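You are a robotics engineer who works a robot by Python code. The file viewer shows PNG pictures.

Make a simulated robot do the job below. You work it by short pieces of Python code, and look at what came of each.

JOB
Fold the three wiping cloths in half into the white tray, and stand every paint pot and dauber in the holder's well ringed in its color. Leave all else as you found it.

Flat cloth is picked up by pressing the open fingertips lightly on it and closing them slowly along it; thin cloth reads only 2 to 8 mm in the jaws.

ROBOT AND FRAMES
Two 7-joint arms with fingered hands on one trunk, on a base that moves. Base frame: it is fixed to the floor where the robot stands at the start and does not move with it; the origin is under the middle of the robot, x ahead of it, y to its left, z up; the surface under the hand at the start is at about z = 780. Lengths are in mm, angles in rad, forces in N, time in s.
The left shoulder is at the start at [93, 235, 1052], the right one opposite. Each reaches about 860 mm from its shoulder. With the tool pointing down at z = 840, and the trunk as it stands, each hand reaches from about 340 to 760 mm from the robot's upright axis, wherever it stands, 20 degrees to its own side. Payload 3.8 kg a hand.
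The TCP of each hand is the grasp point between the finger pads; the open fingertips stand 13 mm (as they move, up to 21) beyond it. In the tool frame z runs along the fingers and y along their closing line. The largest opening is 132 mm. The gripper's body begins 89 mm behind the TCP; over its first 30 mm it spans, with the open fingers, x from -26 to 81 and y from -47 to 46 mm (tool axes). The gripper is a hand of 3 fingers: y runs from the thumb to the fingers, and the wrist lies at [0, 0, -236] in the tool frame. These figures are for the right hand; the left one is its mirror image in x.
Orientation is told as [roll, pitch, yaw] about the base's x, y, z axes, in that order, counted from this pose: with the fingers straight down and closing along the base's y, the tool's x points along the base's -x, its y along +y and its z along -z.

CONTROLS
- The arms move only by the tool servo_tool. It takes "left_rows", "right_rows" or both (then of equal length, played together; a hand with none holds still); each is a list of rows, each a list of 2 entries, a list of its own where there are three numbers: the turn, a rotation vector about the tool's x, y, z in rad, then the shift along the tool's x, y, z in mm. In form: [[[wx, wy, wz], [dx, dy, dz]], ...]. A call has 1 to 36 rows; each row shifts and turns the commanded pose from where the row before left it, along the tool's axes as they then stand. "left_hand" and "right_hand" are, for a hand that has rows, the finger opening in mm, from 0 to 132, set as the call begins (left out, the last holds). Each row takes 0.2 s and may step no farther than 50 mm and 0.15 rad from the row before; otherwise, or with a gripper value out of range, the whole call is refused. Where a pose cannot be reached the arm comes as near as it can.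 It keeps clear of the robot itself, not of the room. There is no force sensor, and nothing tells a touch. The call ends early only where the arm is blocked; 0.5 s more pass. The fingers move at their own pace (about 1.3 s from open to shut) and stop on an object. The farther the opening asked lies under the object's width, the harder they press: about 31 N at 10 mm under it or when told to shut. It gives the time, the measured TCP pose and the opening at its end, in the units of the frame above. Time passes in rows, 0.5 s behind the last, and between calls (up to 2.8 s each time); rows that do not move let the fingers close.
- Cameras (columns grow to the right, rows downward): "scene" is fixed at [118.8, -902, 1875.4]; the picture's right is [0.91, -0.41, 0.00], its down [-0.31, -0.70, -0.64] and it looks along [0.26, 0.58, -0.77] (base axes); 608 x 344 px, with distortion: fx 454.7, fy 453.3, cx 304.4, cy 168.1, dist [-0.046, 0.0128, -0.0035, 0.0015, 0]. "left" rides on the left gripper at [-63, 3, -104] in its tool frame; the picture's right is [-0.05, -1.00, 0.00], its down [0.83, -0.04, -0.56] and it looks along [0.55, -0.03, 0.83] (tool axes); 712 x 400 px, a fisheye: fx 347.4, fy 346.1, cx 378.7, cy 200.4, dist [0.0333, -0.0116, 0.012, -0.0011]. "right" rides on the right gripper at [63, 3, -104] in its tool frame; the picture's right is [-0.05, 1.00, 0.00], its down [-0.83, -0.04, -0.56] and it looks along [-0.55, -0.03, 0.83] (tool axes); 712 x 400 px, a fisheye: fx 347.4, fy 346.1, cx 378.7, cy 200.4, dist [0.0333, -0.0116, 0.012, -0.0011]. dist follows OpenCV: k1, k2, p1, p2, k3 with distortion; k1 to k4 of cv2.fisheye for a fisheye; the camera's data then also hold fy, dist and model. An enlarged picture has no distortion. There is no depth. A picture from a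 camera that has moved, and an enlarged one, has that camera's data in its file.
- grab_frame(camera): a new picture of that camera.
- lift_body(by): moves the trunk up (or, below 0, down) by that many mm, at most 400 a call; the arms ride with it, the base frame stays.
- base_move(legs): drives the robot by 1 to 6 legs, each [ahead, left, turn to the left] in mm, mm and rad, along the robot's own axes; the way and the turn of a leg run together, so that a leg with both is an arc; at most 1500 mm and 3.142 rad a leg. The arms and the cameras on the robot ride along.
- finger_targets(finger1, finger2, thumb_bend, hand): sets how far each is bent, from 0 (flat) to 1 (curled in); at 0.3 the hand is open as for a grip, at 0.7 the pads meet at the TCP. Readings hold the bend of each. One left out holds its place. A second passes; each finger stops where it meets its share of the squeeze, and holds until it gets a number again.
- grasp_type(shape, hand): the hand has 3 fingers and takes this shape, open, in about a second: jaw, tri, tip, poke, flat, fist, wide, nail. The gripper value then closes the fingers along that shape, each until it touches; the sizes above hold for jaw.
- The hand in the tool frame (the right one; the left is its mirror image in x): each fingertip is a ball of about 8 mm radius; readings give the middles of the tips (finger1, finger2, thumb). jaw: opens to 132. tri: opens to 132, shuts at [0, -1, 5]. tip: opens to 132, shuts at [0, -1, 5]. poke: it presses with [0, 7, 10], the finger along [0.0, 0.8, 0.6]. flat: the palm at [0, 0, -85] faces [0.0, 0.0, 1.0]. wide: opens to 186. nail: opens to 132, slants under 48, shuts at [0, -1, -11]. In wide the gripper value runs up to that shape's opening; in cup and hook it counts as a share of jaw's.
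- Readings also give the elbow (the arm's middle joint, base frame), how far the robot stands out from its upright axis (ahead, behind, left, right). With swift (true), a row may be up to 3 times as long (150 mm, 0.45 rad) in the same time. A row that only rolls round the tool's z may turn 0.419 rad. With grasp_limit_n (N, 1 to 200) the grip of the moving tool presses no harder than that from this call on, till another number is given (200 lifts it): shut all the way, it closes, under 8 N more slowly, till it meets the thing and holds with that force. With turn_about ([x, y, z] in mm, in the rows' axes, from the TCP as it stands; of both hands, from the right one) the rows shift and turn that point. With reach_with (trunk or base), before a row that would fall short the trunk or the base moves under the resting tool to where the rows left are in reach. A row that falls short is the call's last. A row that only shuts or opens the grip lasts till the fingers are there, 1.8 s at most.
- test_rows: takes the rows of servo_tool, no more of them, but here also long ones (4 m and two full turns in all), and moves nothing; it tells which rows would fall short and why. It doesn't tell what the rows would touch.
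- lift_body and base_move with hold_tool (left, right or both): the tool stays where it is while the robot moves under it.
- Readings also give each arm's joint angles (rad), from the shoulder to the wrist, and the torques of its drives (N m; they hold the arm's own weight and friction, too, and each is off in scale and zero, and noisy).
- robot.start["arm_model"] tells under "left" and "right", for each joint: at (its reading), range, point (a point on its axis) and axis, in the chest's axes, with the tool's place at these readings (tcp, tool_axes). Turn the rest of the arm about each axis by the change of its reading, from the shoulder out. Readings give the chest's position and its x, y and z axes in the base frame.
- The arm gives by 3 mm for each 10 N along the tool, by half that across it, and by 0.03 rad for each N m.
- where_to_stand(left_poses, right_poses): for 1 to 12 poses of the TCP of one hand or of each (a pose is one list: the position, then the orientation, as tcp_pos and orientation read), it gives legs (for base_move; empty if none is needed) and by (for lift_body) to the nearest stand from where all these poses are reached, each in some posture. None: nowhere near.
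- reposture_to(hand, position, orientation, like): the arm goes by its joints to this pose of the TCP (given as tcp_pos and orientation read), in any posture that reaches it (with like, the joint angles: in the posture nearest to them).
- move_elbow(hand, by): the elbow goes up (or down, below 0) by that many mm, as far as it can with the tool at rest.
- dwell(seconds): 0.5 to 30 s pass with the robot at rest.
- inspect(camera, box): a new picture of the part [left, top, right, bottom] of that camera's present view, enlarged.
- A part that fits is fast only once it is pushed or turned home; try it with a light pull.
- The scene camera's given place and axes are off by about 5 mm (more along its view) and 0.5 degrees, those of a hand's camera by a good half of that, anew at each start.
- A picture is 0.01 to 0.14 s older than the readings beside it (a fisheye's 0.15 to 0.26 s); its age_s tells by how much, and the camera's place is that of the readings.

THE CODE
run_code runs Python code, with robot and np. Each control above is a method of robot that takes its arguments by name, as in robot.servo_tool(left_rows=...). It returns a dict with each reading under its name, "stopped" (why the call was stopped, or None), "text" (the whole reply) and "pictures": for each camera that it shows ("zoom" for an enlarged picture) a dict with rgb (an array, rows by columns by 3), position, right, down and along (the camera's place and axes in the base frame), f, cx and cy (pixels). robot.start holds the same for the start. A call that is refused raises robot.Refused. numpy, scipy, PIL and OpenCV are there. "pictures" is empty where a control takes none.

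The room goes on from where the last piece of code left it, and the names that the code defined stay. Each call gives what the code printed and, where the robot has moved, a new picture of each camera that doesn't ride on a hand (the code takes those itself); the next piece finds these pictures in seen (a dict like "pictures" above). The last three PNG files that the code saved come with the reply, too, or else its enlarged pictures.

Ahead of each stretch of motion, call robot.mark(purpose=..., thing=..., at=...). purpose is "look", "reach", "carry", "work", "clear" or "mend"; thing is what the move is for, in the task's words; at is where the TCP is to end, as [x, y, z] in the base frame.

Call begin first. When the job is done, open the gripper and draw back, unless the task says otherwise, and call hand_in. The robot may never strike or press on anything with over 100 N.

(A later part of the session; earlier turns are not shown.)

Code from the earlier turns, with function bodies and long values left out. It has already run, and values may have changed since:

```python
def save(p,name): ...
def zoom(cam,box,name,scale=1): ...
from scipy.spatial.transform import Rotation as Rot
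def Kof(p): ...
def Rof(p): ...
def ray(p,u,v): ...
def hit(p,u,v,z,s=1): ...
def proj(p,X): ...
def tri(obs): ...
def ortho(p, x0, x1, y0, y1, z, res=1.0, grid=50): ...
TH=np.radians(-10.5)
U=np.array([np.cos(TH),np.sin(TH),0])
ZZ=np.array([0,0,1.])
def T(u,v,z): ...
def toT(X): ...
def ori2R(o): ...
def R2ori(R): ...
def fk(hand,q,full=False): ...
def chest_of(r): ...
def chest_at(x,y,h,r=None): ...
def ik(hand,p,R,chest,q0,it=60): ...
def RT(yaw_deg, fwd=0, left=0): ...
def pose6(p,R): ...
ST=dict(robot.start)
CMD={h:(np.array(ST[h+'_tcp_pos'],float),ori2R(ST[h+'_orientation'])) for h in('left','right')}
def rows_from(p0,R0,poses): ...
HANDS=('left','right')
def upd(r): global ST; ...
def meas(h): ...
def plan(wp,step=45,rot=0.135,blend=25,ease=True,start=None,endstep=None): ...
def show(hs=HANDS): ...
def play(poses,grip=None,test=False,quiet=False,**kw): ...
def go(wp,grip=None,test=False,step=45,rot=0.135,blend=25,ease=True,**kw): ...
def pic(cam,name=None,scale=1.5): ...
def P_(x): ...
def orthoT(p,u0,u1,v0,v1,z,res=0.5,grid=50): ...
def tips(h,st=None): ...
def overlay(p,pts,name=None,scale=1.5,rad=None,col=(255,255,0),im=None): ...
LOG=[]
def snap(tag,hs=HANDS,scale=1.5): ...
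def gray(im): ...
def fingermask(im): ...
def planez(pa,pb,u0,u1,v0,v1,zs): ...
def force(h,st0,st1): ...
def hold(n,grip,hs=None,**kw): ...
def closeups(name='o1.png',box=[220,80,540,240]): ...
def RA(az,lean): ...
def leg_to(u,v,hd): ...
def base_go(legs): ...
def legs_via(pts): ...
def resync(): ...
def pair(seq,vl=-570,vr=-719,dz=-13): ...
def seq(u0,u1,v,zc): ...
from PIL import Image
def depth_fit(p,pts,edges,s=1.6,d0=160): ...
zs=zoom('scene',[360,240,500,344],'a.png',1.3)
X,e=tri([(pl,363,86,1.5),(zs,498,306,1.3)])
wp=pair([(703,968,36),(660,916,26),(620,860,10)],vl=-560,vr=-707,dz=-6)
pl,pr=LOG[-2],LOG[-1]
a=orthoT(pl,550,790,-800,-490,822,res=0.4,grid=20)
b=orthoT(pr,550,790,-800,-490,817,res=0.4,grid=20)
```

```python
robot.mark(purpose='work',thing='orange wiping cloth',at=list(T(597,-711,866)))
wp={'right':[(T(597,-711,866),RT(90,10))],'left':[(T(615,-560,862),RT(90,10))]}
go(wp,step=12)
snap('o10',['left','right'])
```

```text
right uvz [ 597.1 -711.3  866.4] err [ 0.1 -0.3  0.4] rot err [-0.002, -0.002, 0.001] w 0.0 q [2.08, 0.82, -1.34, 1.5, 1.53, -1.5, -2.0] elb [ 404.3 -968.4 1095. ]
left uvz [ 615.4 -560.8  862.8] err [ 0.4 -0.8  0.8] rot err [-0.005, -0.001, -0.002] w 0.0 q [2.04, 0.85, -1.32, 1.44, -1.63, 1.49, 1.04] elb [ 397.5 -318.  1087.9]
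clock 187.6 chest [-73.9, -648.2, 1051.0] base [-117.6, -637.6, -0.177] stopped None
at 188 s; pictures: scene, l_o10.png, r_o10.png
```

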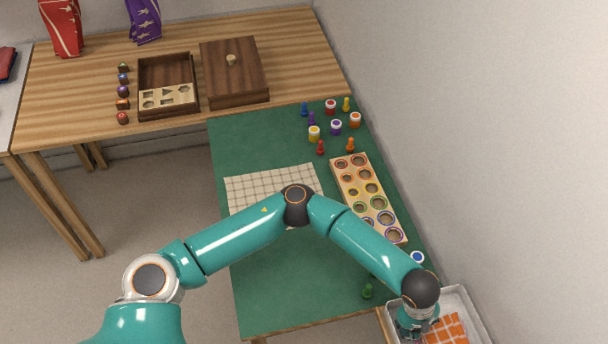

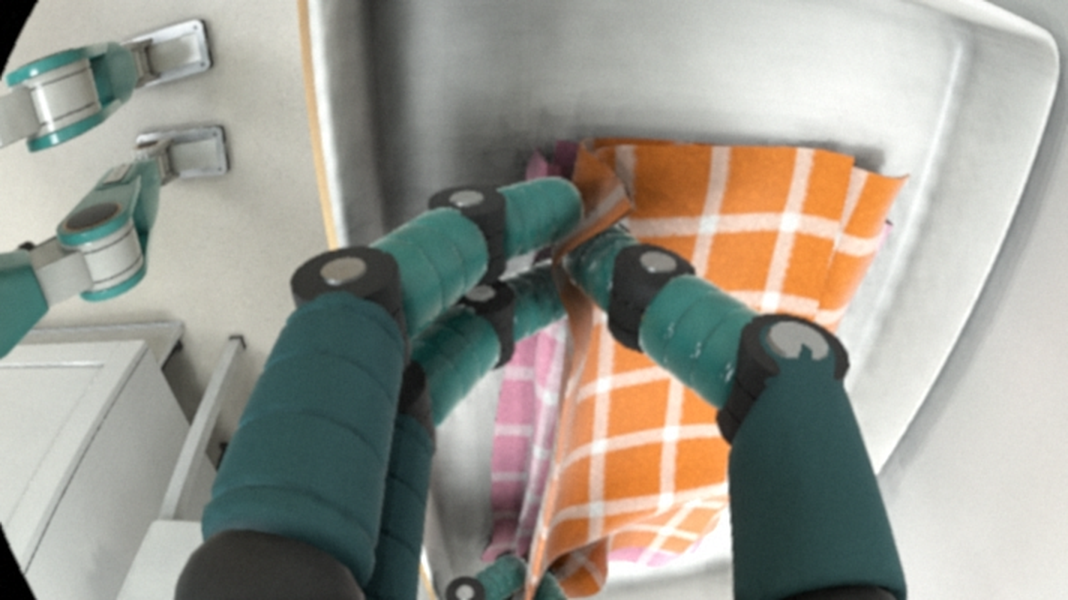

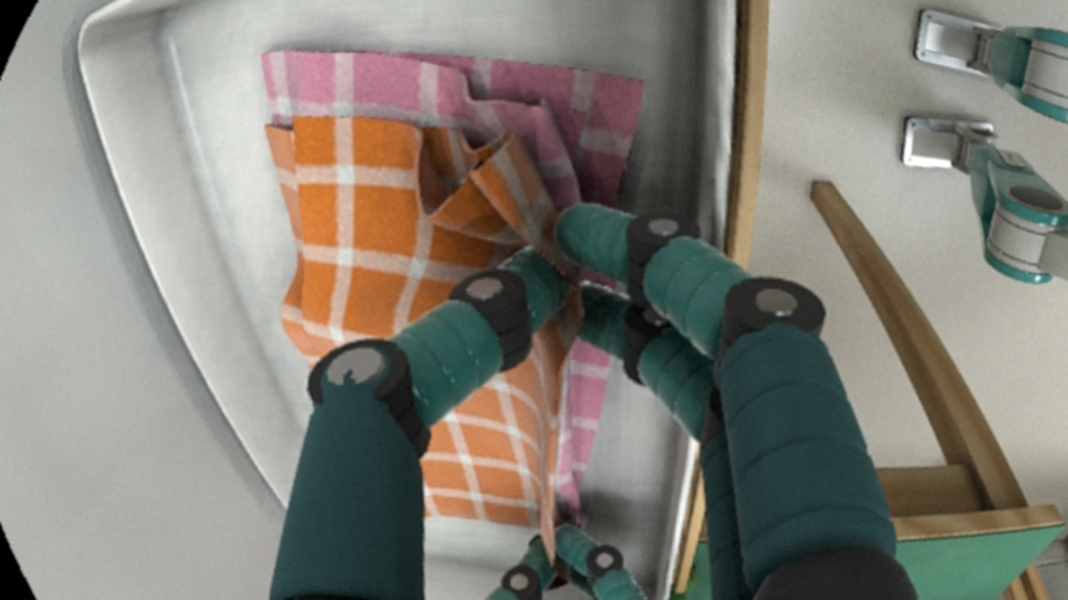

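```python
robot.mark(purpose='clear',thing='orange wiping cloth',at=list(T(592,-560,895)))
P=plan({'left':[(T(592,-560,892),RT(90,8))],'right':[(T(578,-711,896),RT(90,8))]},step=12)
P={h:[CMD[h]]*2+P[h] for h in P}
play(P,grip={'left':26,'right':26},grasp_limit_n=200)
snap('o11',['left','right'])
zoom('scene',[360,240,500,344],'a.png',1.3)
```

```text
left uvz [ 592.2 -560.6  893. ] err [ 0.2 -0.6  1. ] rot err [0.003, -0.006, -0.004] w 25.4 q [2.09, 0.88, -1.29, 1.5, -1.57, 1.57, 1.08] elb [ 394.5 -312.3 1103.1]
right uvz [ 578.8 -711.3  896.3] err [ 0.8 -0.3  0.3] rot err [-0.003, -0.001, 0.001] w 25.8 q [2.12, 0.84, -1.31, 1.53, 1.59, -1.57, -1.98] elb [ 402.1 -972.1 1109. ]
clock 190.6 chest [-73.9, -648.1, 1051.0] base [-117.6, -637.6, -0.177] stopped None
at 191 s; pictures: scene, l_o11.png, r_o11.png, a.png
```

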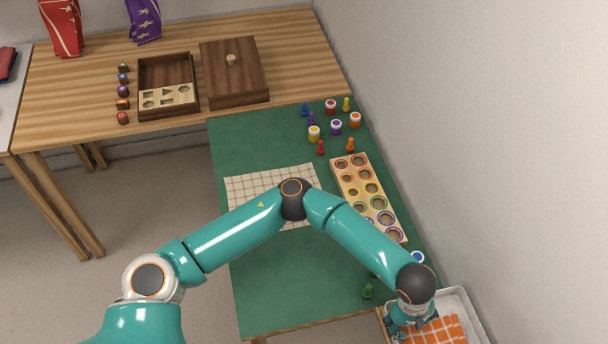

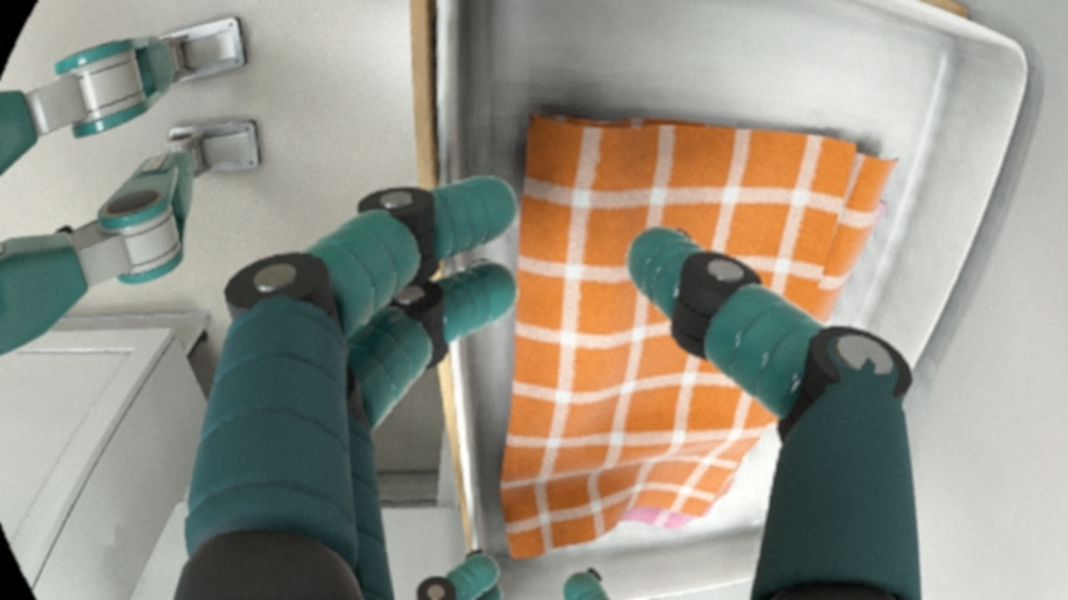

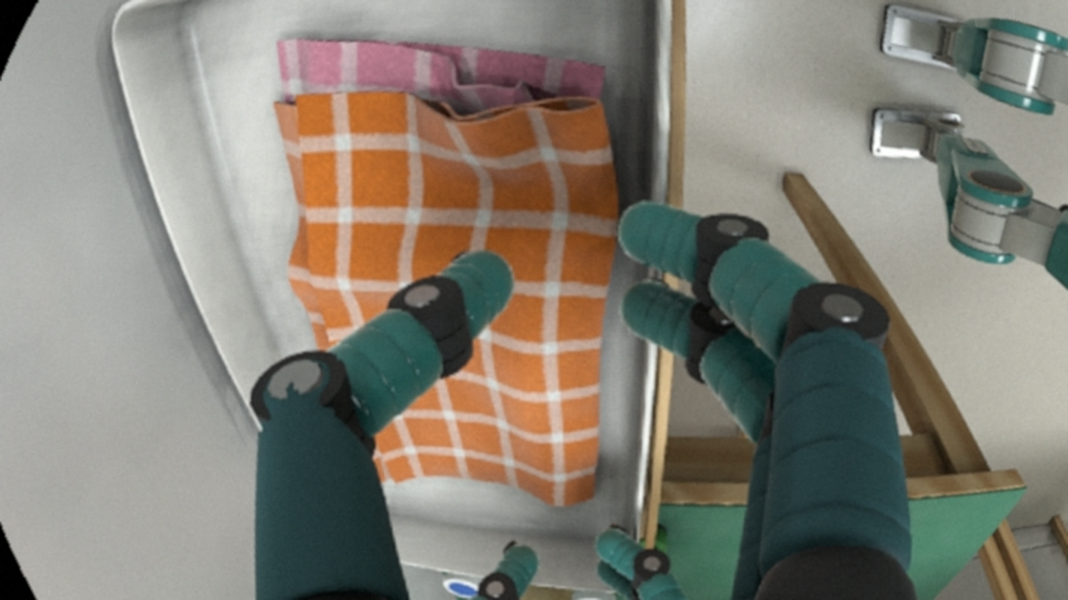

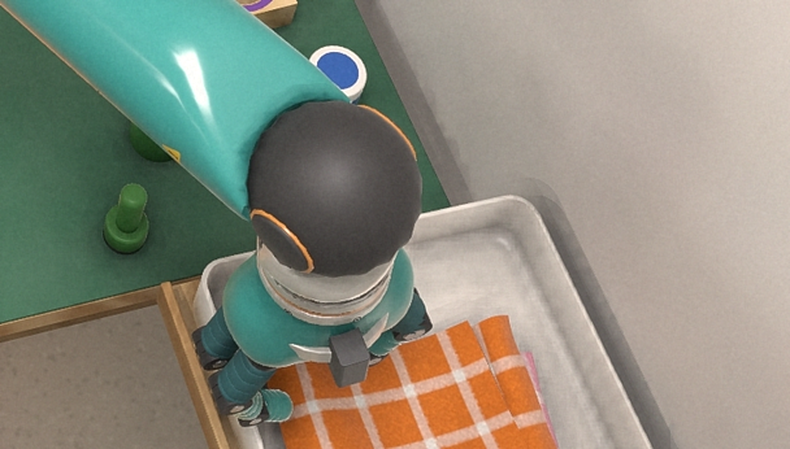

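```python
rows_=set()
for p in LOG:
    st=p.get('st')
    if not st: continue
    for h in HANDS:
        ft=np.round(np.array(st[h+'_fingertips']),1)
        wk=[k for k in st if k.startswith(h) and ('open' in k or 'width' in k)]
        rows_.add((round(st[wk[0]],0),h[0],tuple(ft[0]),tuple(ft[2])))
for r_ in sorted(rows_): print(r_[0],r_[1],[float(x) for x in r_[2]],[float(x) for x in r_[3]])
print({k:v for k,v in ST.items() if 'out' in k or 'base' in k})
```

```text
0.0 l [-12.4, 12.2, 3.1] [-0.2, -0.2, 2.1]
0.0 l [-12.2, 7.1, 6.2] [0.0, -6.2, 4.5]
0.0 l [-12.1, 6.9, 7.2] [0.5, -6.8, 6.1]
0.0 l [-12.0, 6.3, 7.0] [0.5, -6.8, 6.1]
0.0 l [-12.0, 13.2, 4.0] [-0.4, -1.1, 3.1]
0.0 l [-12.0, 13.2, 4.0] [-0.2, -0.2, 2.1]
0.0 l [-11.8, 6.7, 1.6] [-0.4, 8.4, -0.9]
0.0 l [-11.5, 5.5, 6.6] [-0.4, -7.5, 5.2]
0.0 r [11.3, 9.3, 3.4] [-0.5, 0.5, 2.0]
0.0 r [11.6, 1.9, 4.3] [-0.4, 5.7, 1.1]
0.0 r [11.6, 6.1, 6.2] [0.5, -6.8, 5.1]
0.0 r [11.8, 4.1, 6.1] [-0.6, -9.6, 6.4]
0.0 r [11.8, 4.1, 6.1] [0.9, -8.9, 5.2]
0.0 r [12.1, 2.5, 5.9] [0.1, -9.1, 3.7]
0.0 r [12.1, 10.9, 4.2] [-0.5, 0.5, 2.0]
0.0 r [12.3, 2.8, 4.8] [-0.1, 0.9, 2.3]
0.0 r [12.3, 2.8, 4.8] [0.0, -0.3, 3.0]
0.0 r [12.4, 1.5, 4.3] [-0.4, -8.3, 2.3]
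0.0 r [12.4, 1.9, 4.9] [-0.2, -11.3, 3.2]
1.0 r [11.6, 6.0, 6.7] [0.5, -6.8, 5.3]
2.0 r [12.3, 5.3, 6.9] [-0.2, -6.9, 4.9]
3.0 r [12.0, 11.2, 2.3] [-0.2, -2.5, 3.5]
3.0 r [12.1, 6.8, 0.6] [0.0, 12.4, -2.8]
4.0 l [-11.1, 7.6, 0.5] [-0.3, 7.9, -3.5]
5.0 l [-12.5, -2.0, 3.3] [-0.4, -15.8, 1.1]
5.0 r [11.4, 14.0, 3.0] [0.2, -3.3, 3.0]
6.0 r [12.3, -1.5, 3.3] [0.1, -13.5, 1.8]
6.0 r [12.4, 14.8, 2.8] [0.2, 10.3, -3.2]
7.0 r [11.7, 14.2, 6.9] [0.2, -3.3, 3.0]
21.0 l [-12.2, 17.4, 5.0] [-0.4, -18.5, 3.7]
22.0 r [12.1, 17.9, 6.1] [-0.2, -19.5, 4.0]
24.0 l [-12.2, 20.3, 4.7] [-0.4, -21.2, 4.2]
25.0 l [-12.5, 19.8, 5.1] [-0.3, -22.2, 4.7]
25.0 l [-12.2, 20.3, 4.7] [0.6, -22.0, 4.7]
25.0 l [-11.8, 21.1, 5.1] [0.5, -21.8, 3.4]
25.0 r [12.0, 17.8, 4.9] [-0.2, -20.0, 3.2]
26.0 l [-12.5, 20.9, 4.7] [0.6, -22.0, 4.7]
26.0 l [-12.1, 20.3, 4.8] [0.1, -21.3, 4.1]
26.0 r [12.1, 20.8, 4.9] [-0.2, -22.6, 3.9]
26.0 r [12.6, 20.9, 4.9] [0.0, -22.0, 3.8]
27.0 r [10.9, 20.7, 4.4] [-0.6, -21.6, 4.2]
27.0 r [11.7, 22.4, 4.0] [-0.5, -24.2, 4.4]
29.0 l [-12.2, 23.0, 4.7] [0.0, -24.6, 3.8]
29.0 r [11.9, 22.7, 4.4] [0.0, -24.0, 4.2]
30.0 l [-12.2, 23.0, 4.7] [0.0, -24.6, 3.8]
32.0 r [12.2, 43.1, 7.0] [0.2, -3.3, 3.0]
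33.0 r [12.2, 24.4, 5.0] [-0.1, -26.7, 3.6]
34.0 l [-12.1, 24.6, 5.3] [-0.2, -25.9, 3.3]
34.0 r [12.2, 24.4, 5.0] [-0.1, -26.7, 3.6]
42.0 r [12.1, 33.1, 6.3] [0.1, -26.3, 4.4]
46.0 l [-12.3, 36.1, 4.6] [0.4, -30.4, 5.0]
46.0 r [11.5, 29.9, 5.2] [0.2, -32.2, 4.3]
46.0 r [11.7, 30.7, 5.4] [-0.1, -32.1, 3.6]
49.0 l [-12.5, 32.9, 5.7] [0.6, -33.5, 3.9]
56.0 r [11.9, 36.4, 4.6] [-0.1, -36.6, 3.6]
60.0 l [-12.3, 37.6, 4.9] [-0.2, -39.5, 3.2]
60.0 l [-11.5, 37.9, 5.8] [-0.2, -39.5, 3.2]
60.0 r [10.9, 38.1, 4.4] [0.0, -39.2, 3.4]
60.0 r [11.9, 36.9, 3.9] [0.0, -39.2, 3.4]
75.0 l [-12.1, 45.7, 5.7] [0.7, -44.8, 3.7]
77.0 l [-12.1, 45.7, 5.7] [-0.4, -46.7, 4.1]
77.0 l [-12.1, 45.7, 5.7] [0.0, -47.5, 4.2]
77.0 l [-12.1, 45.7, 5.7] [0.7, -46.3, 3.8]
77.0 l [-12.1, 45.7, 5.7] [0.7, -44.8, 3.7]
92.0 r [11.4, 54.0, 5.0] [-0.3, -53.5, 4.3]
120.0 r [11.8, 67.8, 5.3] [1.0, -68.4, 4.6]
120.0 r [12.1, 67.3, 6.3] [-1.0, -69.8, 4.8]
120.0 r [12.4, 69.1, 5.6] [1.0, -68.4, 4.6]
121.0 r [11.8, 67.8, 5.3] [-1.0, -69.8, 4.8]
121.0 r [11.8, 67.8, 5.3] [1.0, -68.4, 4.6]
132.0 l [-11.8, 73.9, 5.6] [0.4, -74.8, 3.8]
132.0 r [11.8, 74.0, 5.4] [0.3, -75.2, 4.9]
{'stands out': [650.0, 280.0, 400.0, 390.0], "left joints allow a turn about the tool's z of": [4.014, -1.92], "right joints allow a turn about the tool's z of": [4.887, -0.873]}
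at 191 s; pictures: none, as the robot has not moved
```

```python
def at_stand(p,R,stand):
    # pose that, carried by the base from its present place to 'stand' (u,v,heading), becomes (p,R)
    x,y,h=ST['robot x, y, heading']; tg=T(stand[0],stand[1],0)
    Rz=Rot.from_euler('z',h-stand[2]).as_matrix()
    return Rz@(p-tg)+np.array([x,y,0]),Rz@R
SG=(-68,-395,TH+np.radians(20))
pl_=at_stand(T(388,8,905),RT(90,0.3),SG); pr_=at_stand(T(381,-142,903),RT(90,0.3),SG)
print(np.round(toT(pl_[0])),np.round(toT(pr_[0])))
wp={'left':[(T(580,-520,910),RT(84,4)),pl_],'right':[(T(555,-670,910),RT(84,4)),pr_]}
L=legs_via([(-32,-608,TH+np.radians(3)),(-68,-528,TH+np.radians(10)),SG]); print(np.round(L,2))
if go(wp,test=True):
    robot.mark(purpose='reach',thing='grey wiping cloth',at=list(T(388,8,905)))
    go(wp,grip={'left':40,'right':40})
    snap('g0',['left','right'])
```

```text
[ 565. -422.  905.] [ 508. -561.  903.]
[[-31.4  41.3   0.1]
 [-26.7  83.6   0.1]
 [ 34.5 128.6   0.2]]
6 rows: every row is in reach
left uvz [ 565.4 -421.9  905.6] err [-0.1  0.1  0.6] rot err [0.001, -0.0, -0.001] w 39.0 q [2.01, 1.2, -1.24, 1.57, -1.42, 1.67, 0.49] elb [ 344.  -221.  1106.7]
right uvz [ 507.8 -560.7  903.2] err [-0.7  0.3  0.2] rot err [-0.003, -0.0, -0.003] w 38.9 q [2.23, 0.45, -1.31, 1.29, 1.72, -1.64, -1.46] elb [ 410.4 -841.3 1115. ]
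clock 192.5 chest [-73.7, -648.3, 1049.7] base [-117.6, -637.7, -0.177] stopped None
at 192 s; pictures: scene, l_g0.png, r_g0.png
```

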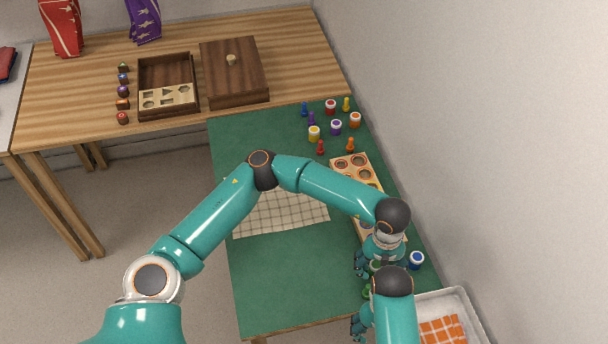

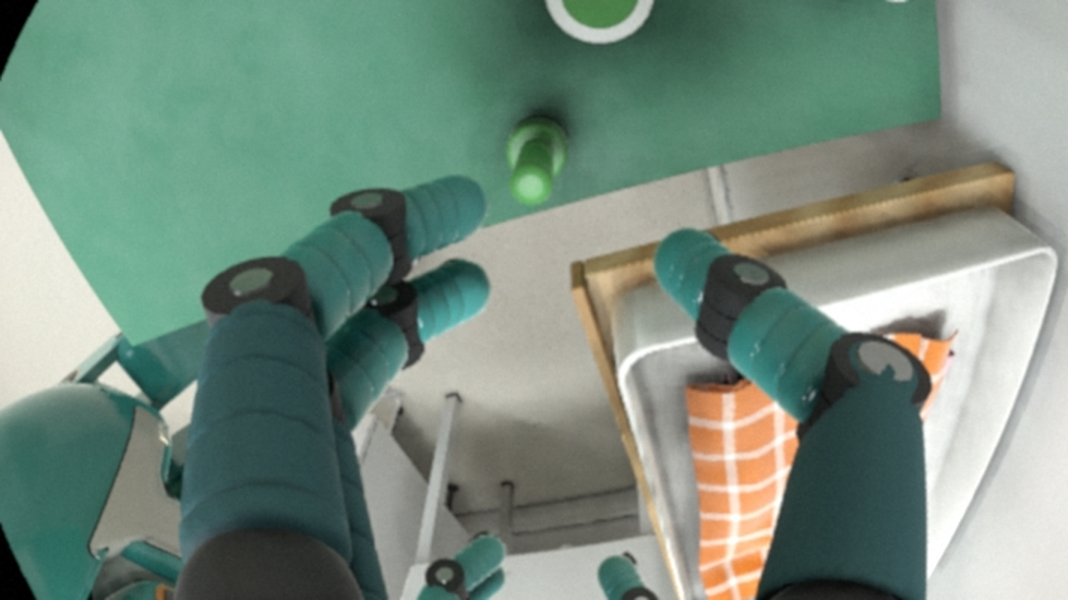

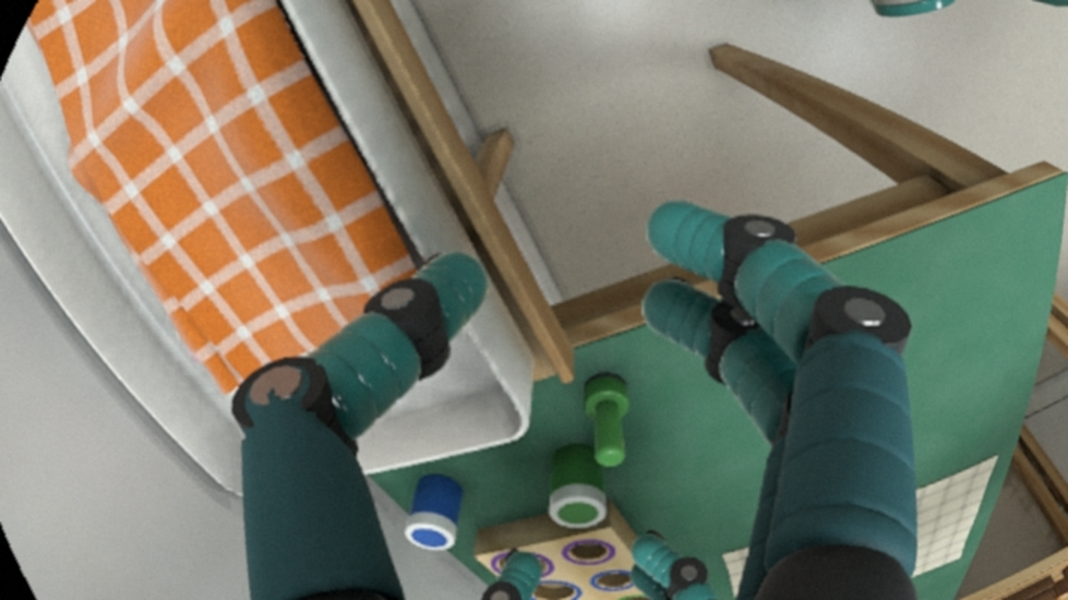

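```python
base_go(L)
snap('g1',['left','right'])
pl,pr=LOG[-2],LOG[-1]
a=orthoT(pl,220,550,-210,70,778,res=0.4,grid=20); b=orthoT(pr,220,550,-210,70,773,res=0.4,grid=20)
Image.fromarray(np.hstack([a,b])).save('oR.png')
```

```text
left uvz [387.9   7.4 906.1] err [-2.4  3.2  1.1] rot err [-0.0, -0.002, 0.002] w 39.0 q [2.01, 1.2, -1.24, 1.57, -1.42, 1.67, 0.5] elb [ 112.1  123.7 1107. ]
right uvz [ 380.4 -142.3  903.5] err [-2.6  3.5  0.5] rot err [-0.004, 0.001, -0.002] w 38.9 q [2.23, 0.45, -1.31, 1.29, 1.72, -1.64, -1.46] elb [ 382.1 -438.7 1115.1]
clock 196.0 chest [-94.3, -371.1, 1050.1] base [-137.8, -379.3, 0.164] stopped None
base uv [ -66.4 -398.1    0. ] 9.396507840145501
at 196 s; pictures: scene, l_g1.png, r_g1.png, oR.png
```

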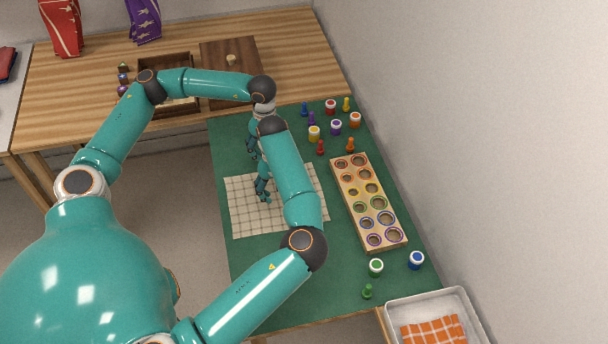

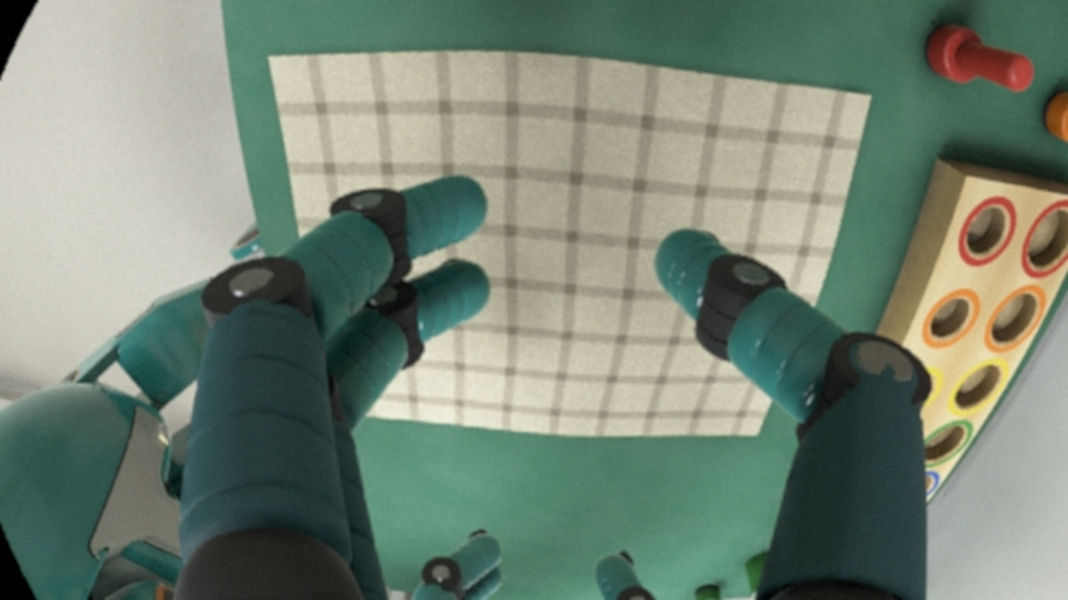

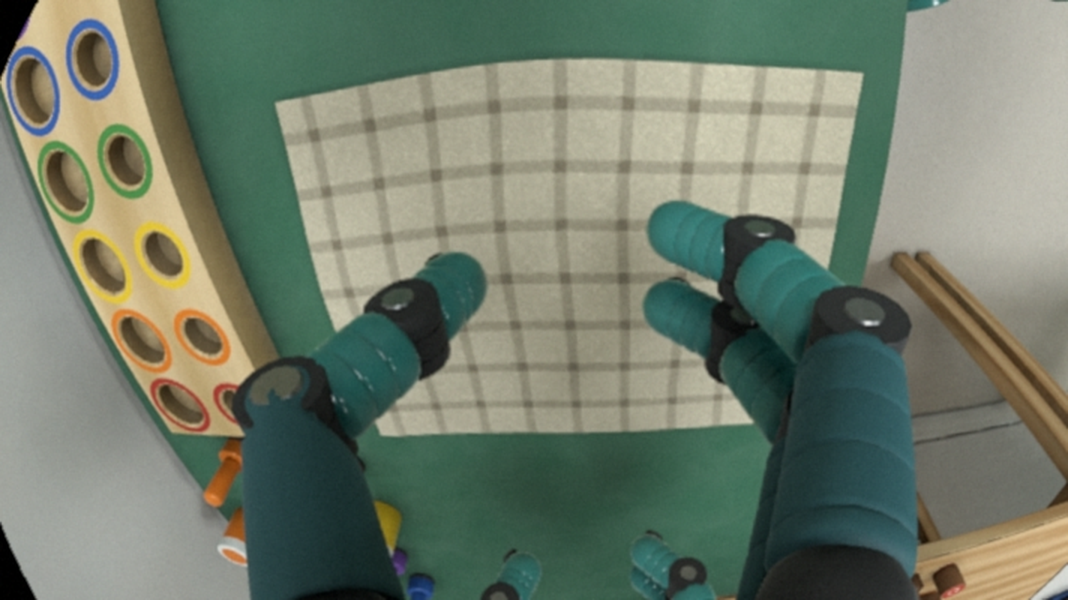

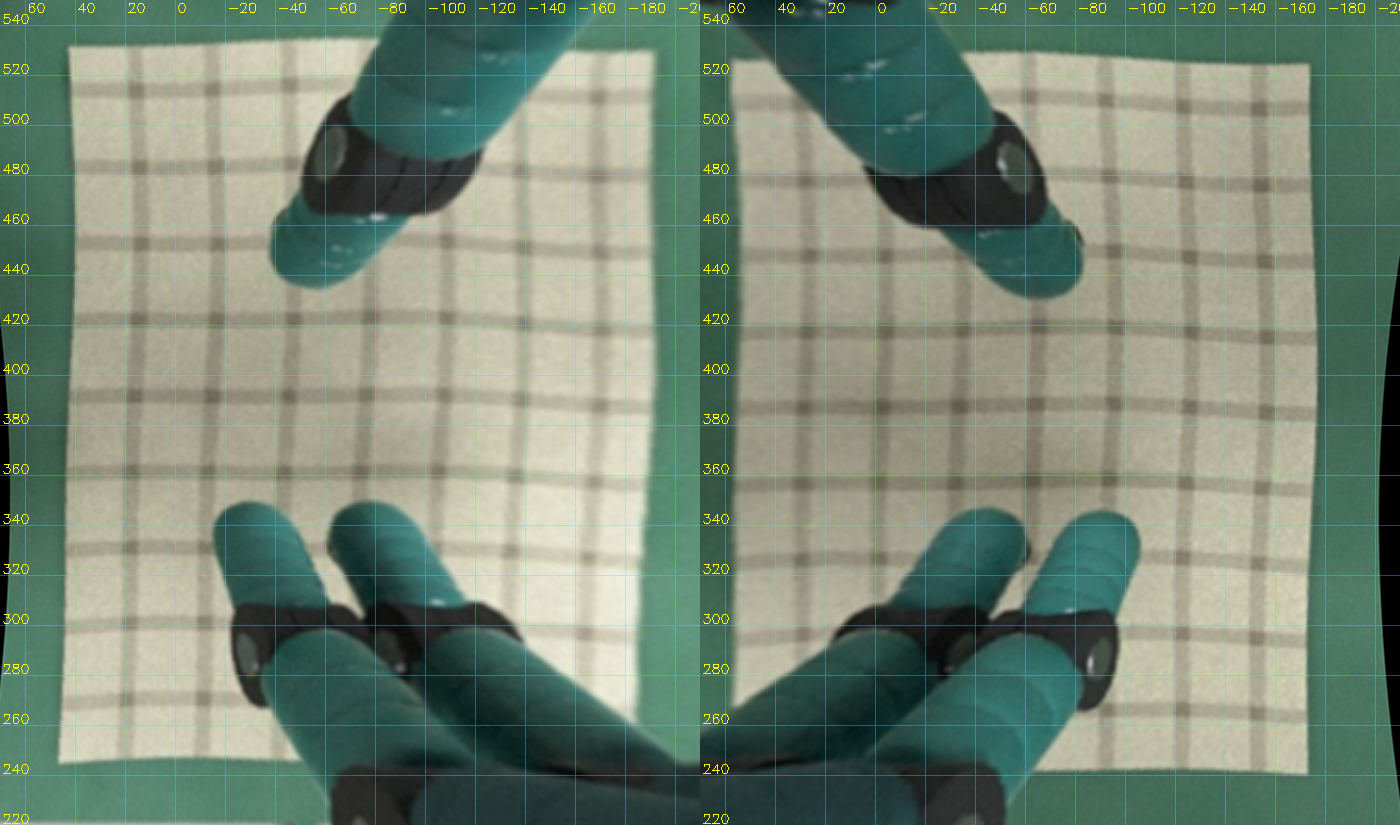

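```python
robot.mark(purpose='reach',thing='grey wiping cloth',at=list(T(388.5,12,794)))
go({'left':[(T(388.5,12,806),RT(90,0))],'right':[(T(381,-150,804),RT(90,0))]},step=35)
stA=dict(ST)
go({'left':[(T(388.5,12,794),RT(90,0))],'right':[(T(381,-150,792),RT(90,0))]},step=10)
stB=dict(ST)
for h in HANDS: print(h,force(h,stA,stB),np.round(ST[h+'_fingertips'],1).tolist())
snap('g2',['left','right'])
```

```text
left uvz [386.3  16.6 806.4] err [-2.2  4.6  0.4] rot err [0.001, -0.003, 0.002] w 39.0 q [1.84, 1.18, -1.28, 1.6, -1.53, 1.5, 0.49] elb [ 110.1  130.1 1062.9]
right uvz [ 378.8 -145.5  804.2] err [-2.2  4.5  0.2] rot err [-0.004, -0.002, -0.004] w 38.9 q [2.09, 0.44, -1.39, 1.35, 1.61, -1.5, -1.43] elb [ 390.3 -443.3 1061.1]
clock 197.4 chest [-93.8, -369.9, 1049.0] base [-137.7, -378.8, 0.164] stopped None
left uvz [386.1  16.4 797.5] err [-2.4  4.4  3.5] rot err [0.002, -0.002, 0.002] w 39.7 q [1.83, 1.17, -1.28, 1.6, -1.54, 1.48, 0.49] elb [ 111.   130.5 1058. ]
right uvz [ 377.9 -145.5  794.1] err [-3.1  4.5  2.1] rot err [-0.0, -0.002, -0.004] w 39.5 q [2.07, 0.43, -1.4, 1.35, 1.6, -1.48, -1.43] elb [ 390.1 -442.3 1054.9]
clock 198.4 chest [-94.3, -370.2, 1049.0] base [-137.7, -378.8, 0.164] stopped None
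left (array([-1.1,  1. ,  4. ]), [-1.32, -1.29, -1.14, 0.04, 0.07, -0.12, 0.04]) [[-12.1, 28.2, 4.6], [12.4, 29.0, 5.0], [0.1, -29.5, 4.0]]
right (array([ 0.1, -2.5,  6.2]), [-2.53, -1.58, -0.98, -0.36, -0.1, 0.11, 0.04]) [[12.5, 28.4, 5.3], [-11.7, 27.2, 4.5], [0.6, -29.2, 5.1]]
at 198 s; pictures: scene, l_g2.png, r_g2.png
```

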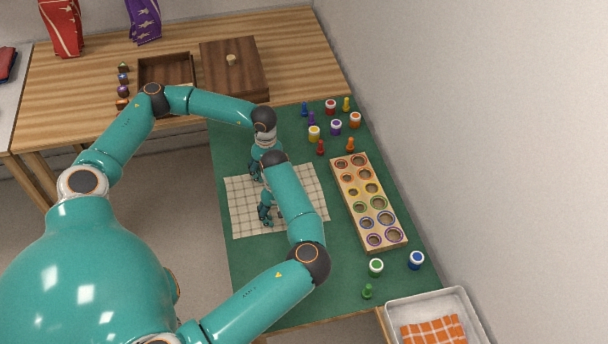

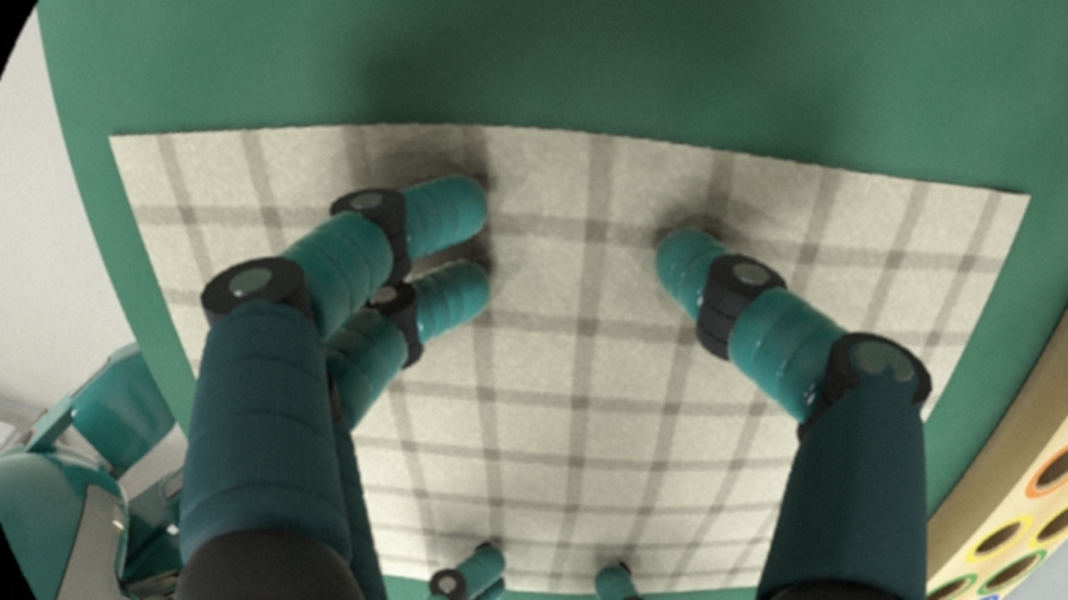

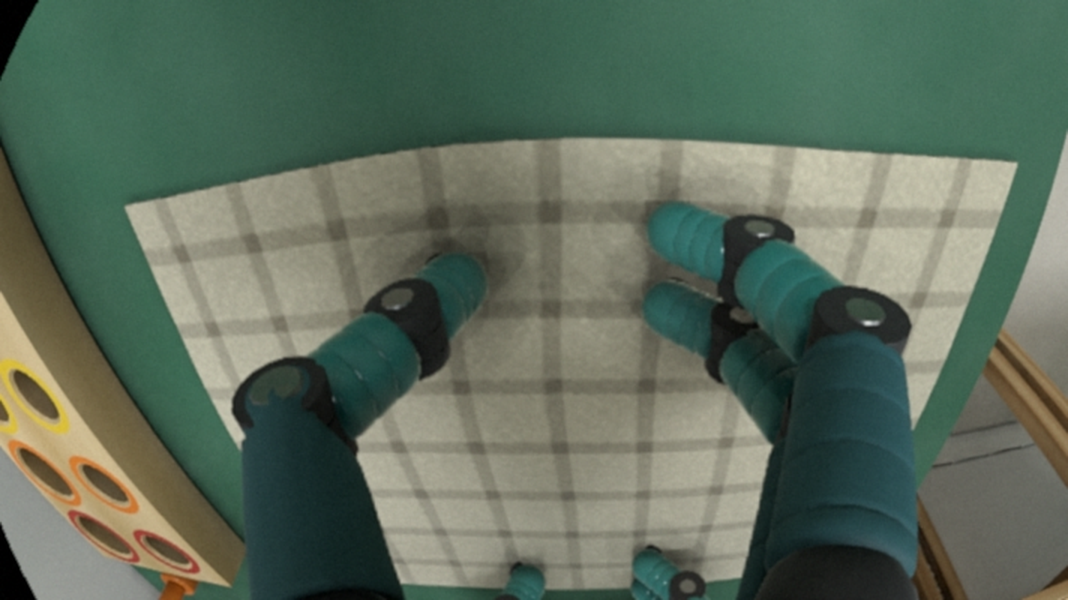

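```python
for h in HANDS: CMD[h]=(CMD[h][0]+T(-2.2,4.5,0),CMD[h][1])
robot.mark(purpose='work',thing='grey wiping cloth',at=list(CMD['left'][0]-18*U))
ds=[3,5.5,7.5,9.5,11.5,13.5,15.5,17,18,18]
P={h:[(CMD[h][0]-d*U,CMD[h][1]) for d in ds] for h in HANDS}
play(P,grip={'left':0,'right':0},grasp_limit_n=7.5)
for h in HANDS: print(h,force(h,stA,ST)[0],np.round(ST[h+'_fingertips'],1).tolist())
snap('g3',['left','right'])
closeups('a.png',[260,60,500,300])
```

```text
left uvz [368.   16.1 795.4] err [-0.3 -0.4  1.4] rot err [0.001, -0.003, 0.002] w 9.1 q [1.81, 1.22, -1.28, 1.68, -1.55, 1.47, 0.53] elb [  96.3  139.1 1060. ]
right uvz [ 359.9 -145.   794.7] err [-0.9  0.5  2.7] rot err [0.002, -0.002, -0.002] w 0.0 q [2.07, 0.43, -1.39, 1.41, 1.59, -1.49, -1.37] elb [ 389.9 -441.4 1055. ]
clock 200.9 chest [-94.2, -370.1, 1048.9] base [-137.7, -378.8, 0.164] stopped None
left [ 0.2 -0.1  1.3] [[-12.0, 3.8, 3.1], [12.0, 4.6, 3.2], [-0.5, -14.0, 2.0]]
right [-1.  -2.9  8.6] [[12.0, 9.0, 4.3], [-12.1, 7.4, 5.8], [0.0, -1.6, 4.1]]
at 201 s; pictures: scene, l_g3.png, r_g3.png, a.png
```

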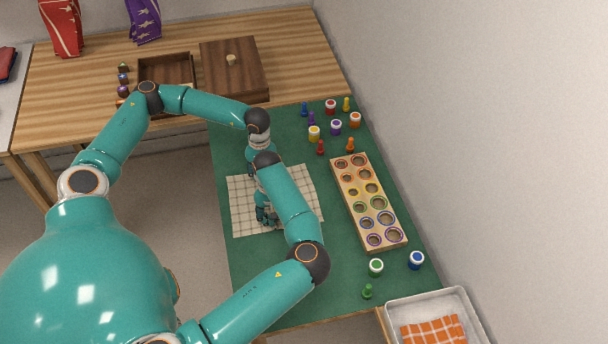

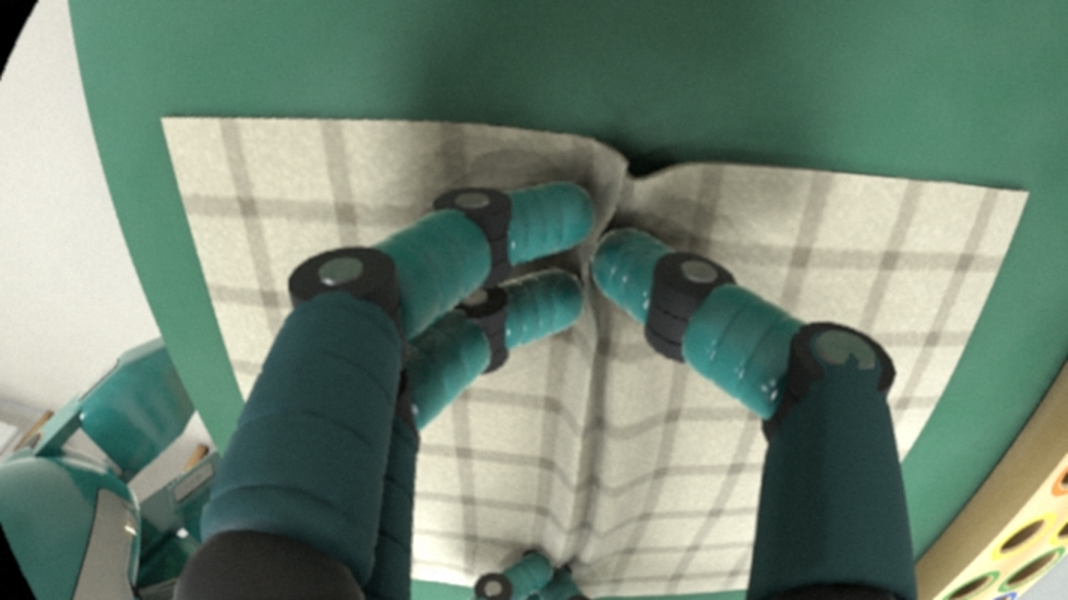

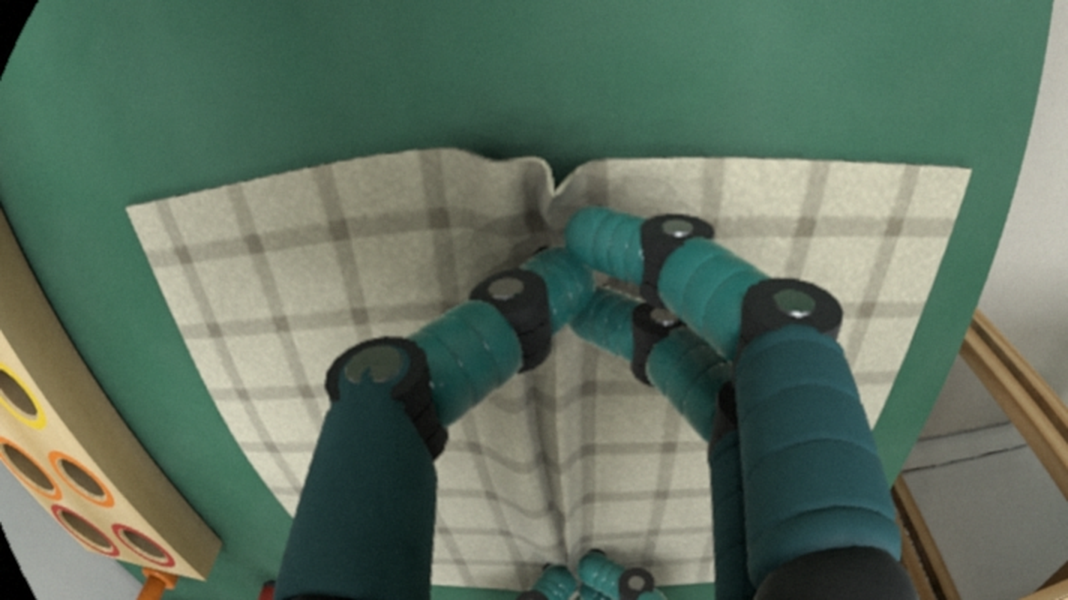

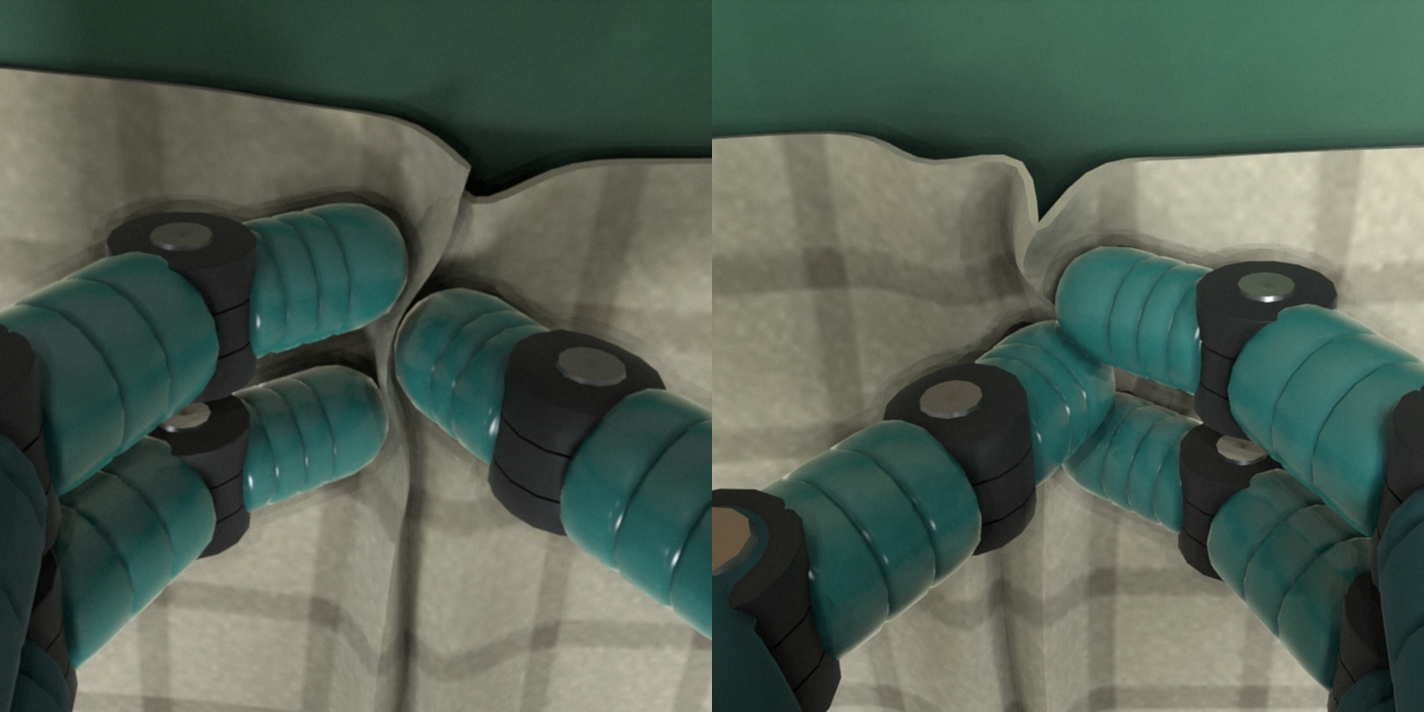

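```python
robot.mark(purpose='carry',thing='grey wiping cloth',at=list(CMD['left'][0]+28*ZZ))
go({h:[(CMD[h][0]+28*ZZ,CMD[h][1])] for h in HANDS},step=12)
snap('g4',['left','right'])
zl=robot.inspect(camera='left',box=[300,280,460,400])['pictures']['zoom']; zr=robot.inspect(camera='right',box=[300,280,460,400])['pictures']['zoom']
Image.fromarray(np.hstack([zl['rgb'],zr['rgb']])).save('a.png')
```

```text
left uvz [367.8  16.7 822.3] err [-0.5  0.2  0.3] rot err [0.001, -0.003, 0.002] w 2.9 q [1.84, 1.24, -1.25, 1.68, -1.51, 1.52, 0.52] elb [  95.3  139.6 1071. ]
right uvz [ 360.7 -145.4  820. ] err [-0.1  0.1  0. ] rot err [-0.002, -0.003, -0.004] w 0.0 q [2.1, 0.44, -1.36, 1.41, 1.62, -1.53, -1.37] elb [ 390.3 -442.4 1067.8]
clock 202.5 chest [-93.8, -369.9, 1048.9] base [-137.7, -378.8, 0.164] stopped None
at 203 s; pictures: scene, l_g4.png, r_g4.png, a.png
```

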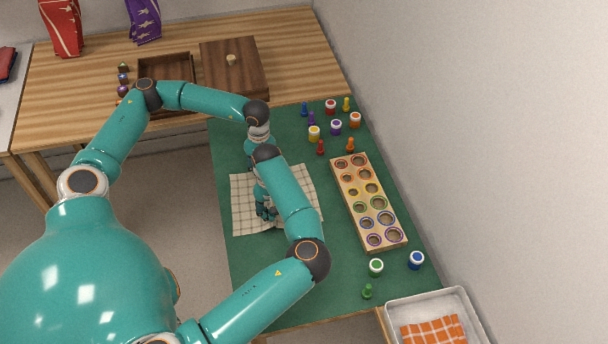

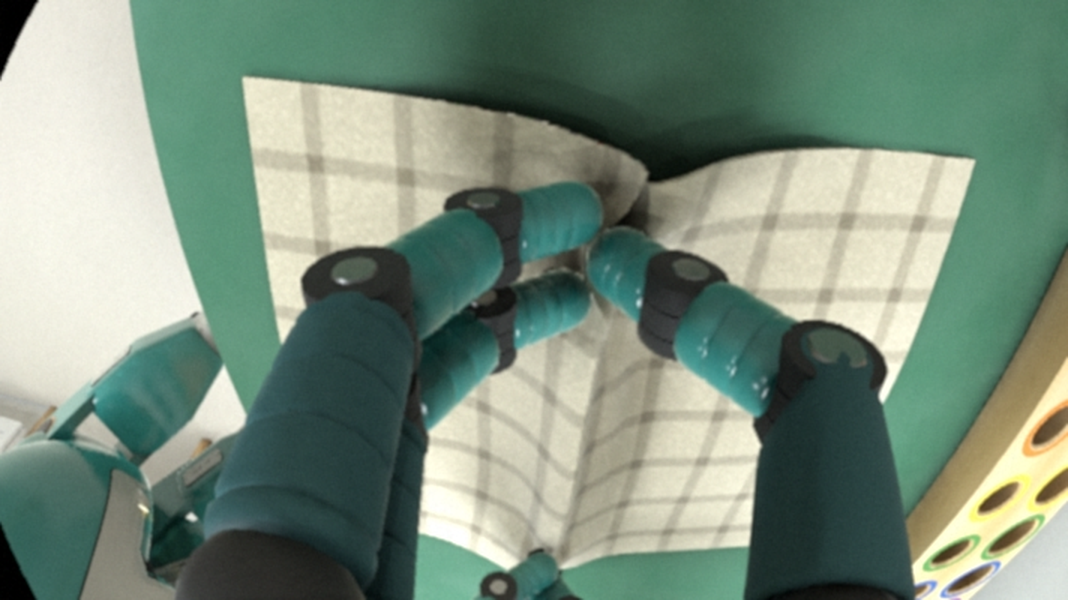

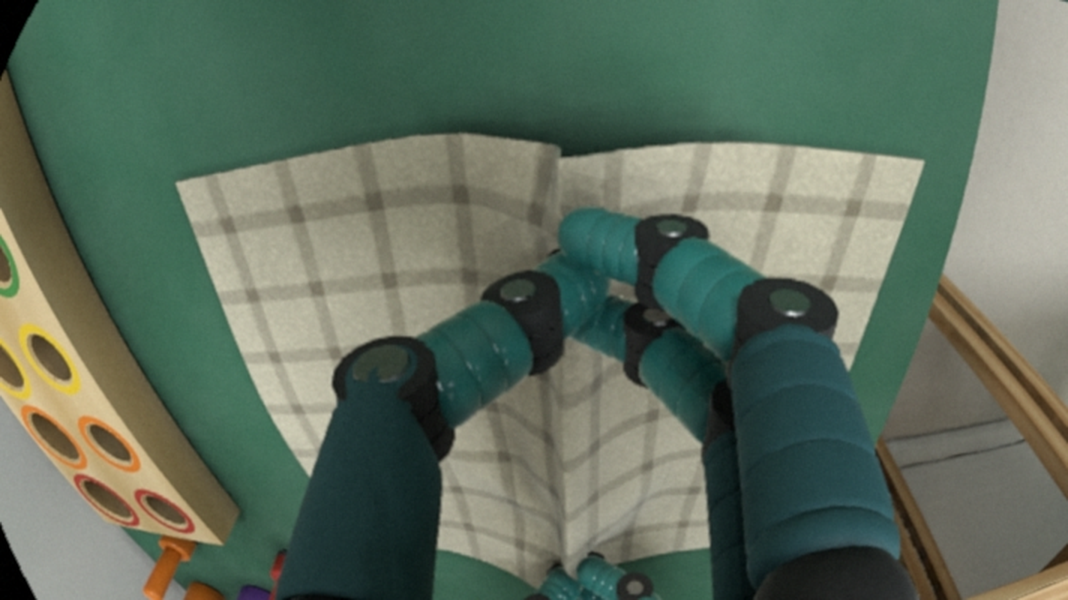

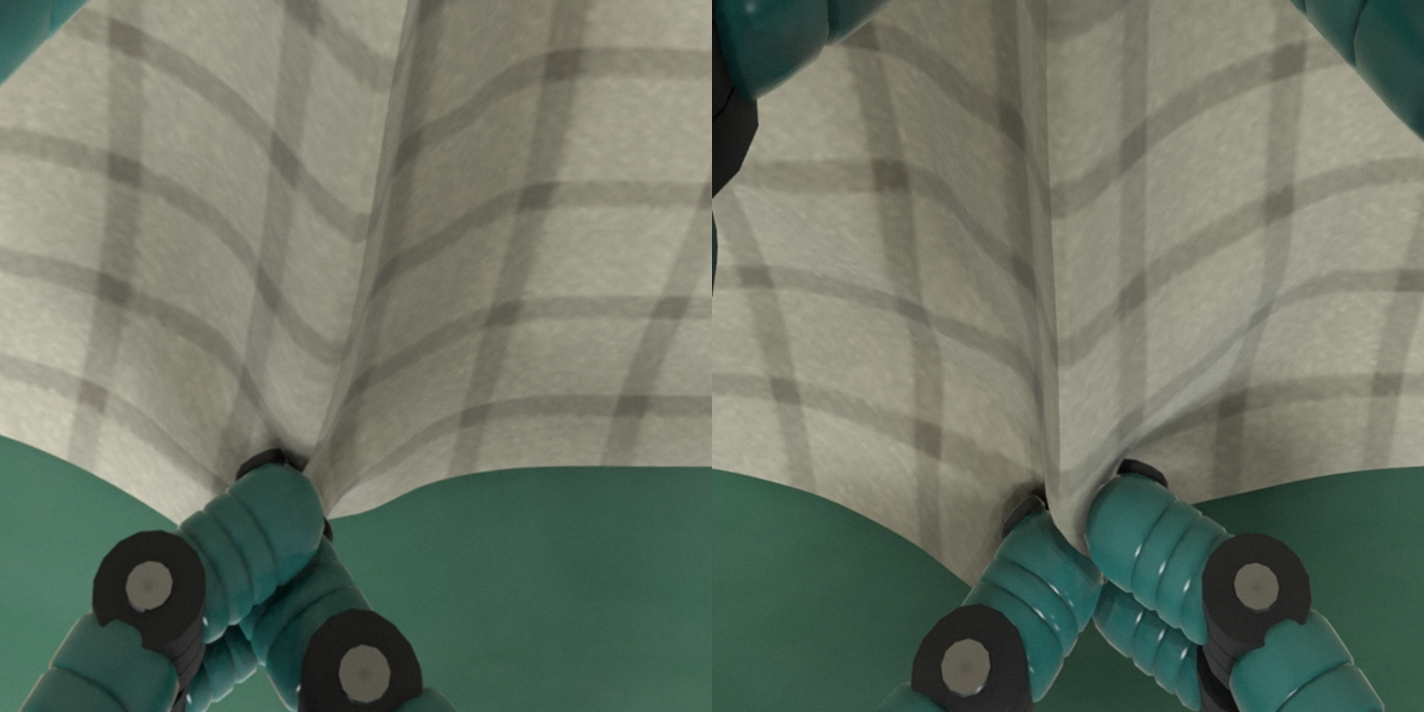

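```python
zl=robot.inspect(camera='left',box=[325,345,405,400])['pictures']['zoom']; zr=robot.inspect(camera='right',box=[335,345,415,400])['pictures']['zoom']
Image.fromarray(np.hstack([zl['rgb'],zr['rgb']])).save('a.png')
closeups('b.png',[320,90,460,230])
for h in HANDS: print(h,np.round(ST[h+'_fingertips'],1).tolist())
```

```text
left [[-12.2, 0.8, 3.7], [12.1, 1.8, 2.1], [0.2, -12.8, 3.0]]
right [[11.4, 5.8, 4.3], [-11.7, 4.5, 4.7], [0.1, 1.9, 1.8]]
at 203 s; pictures: a.png, b.png
```

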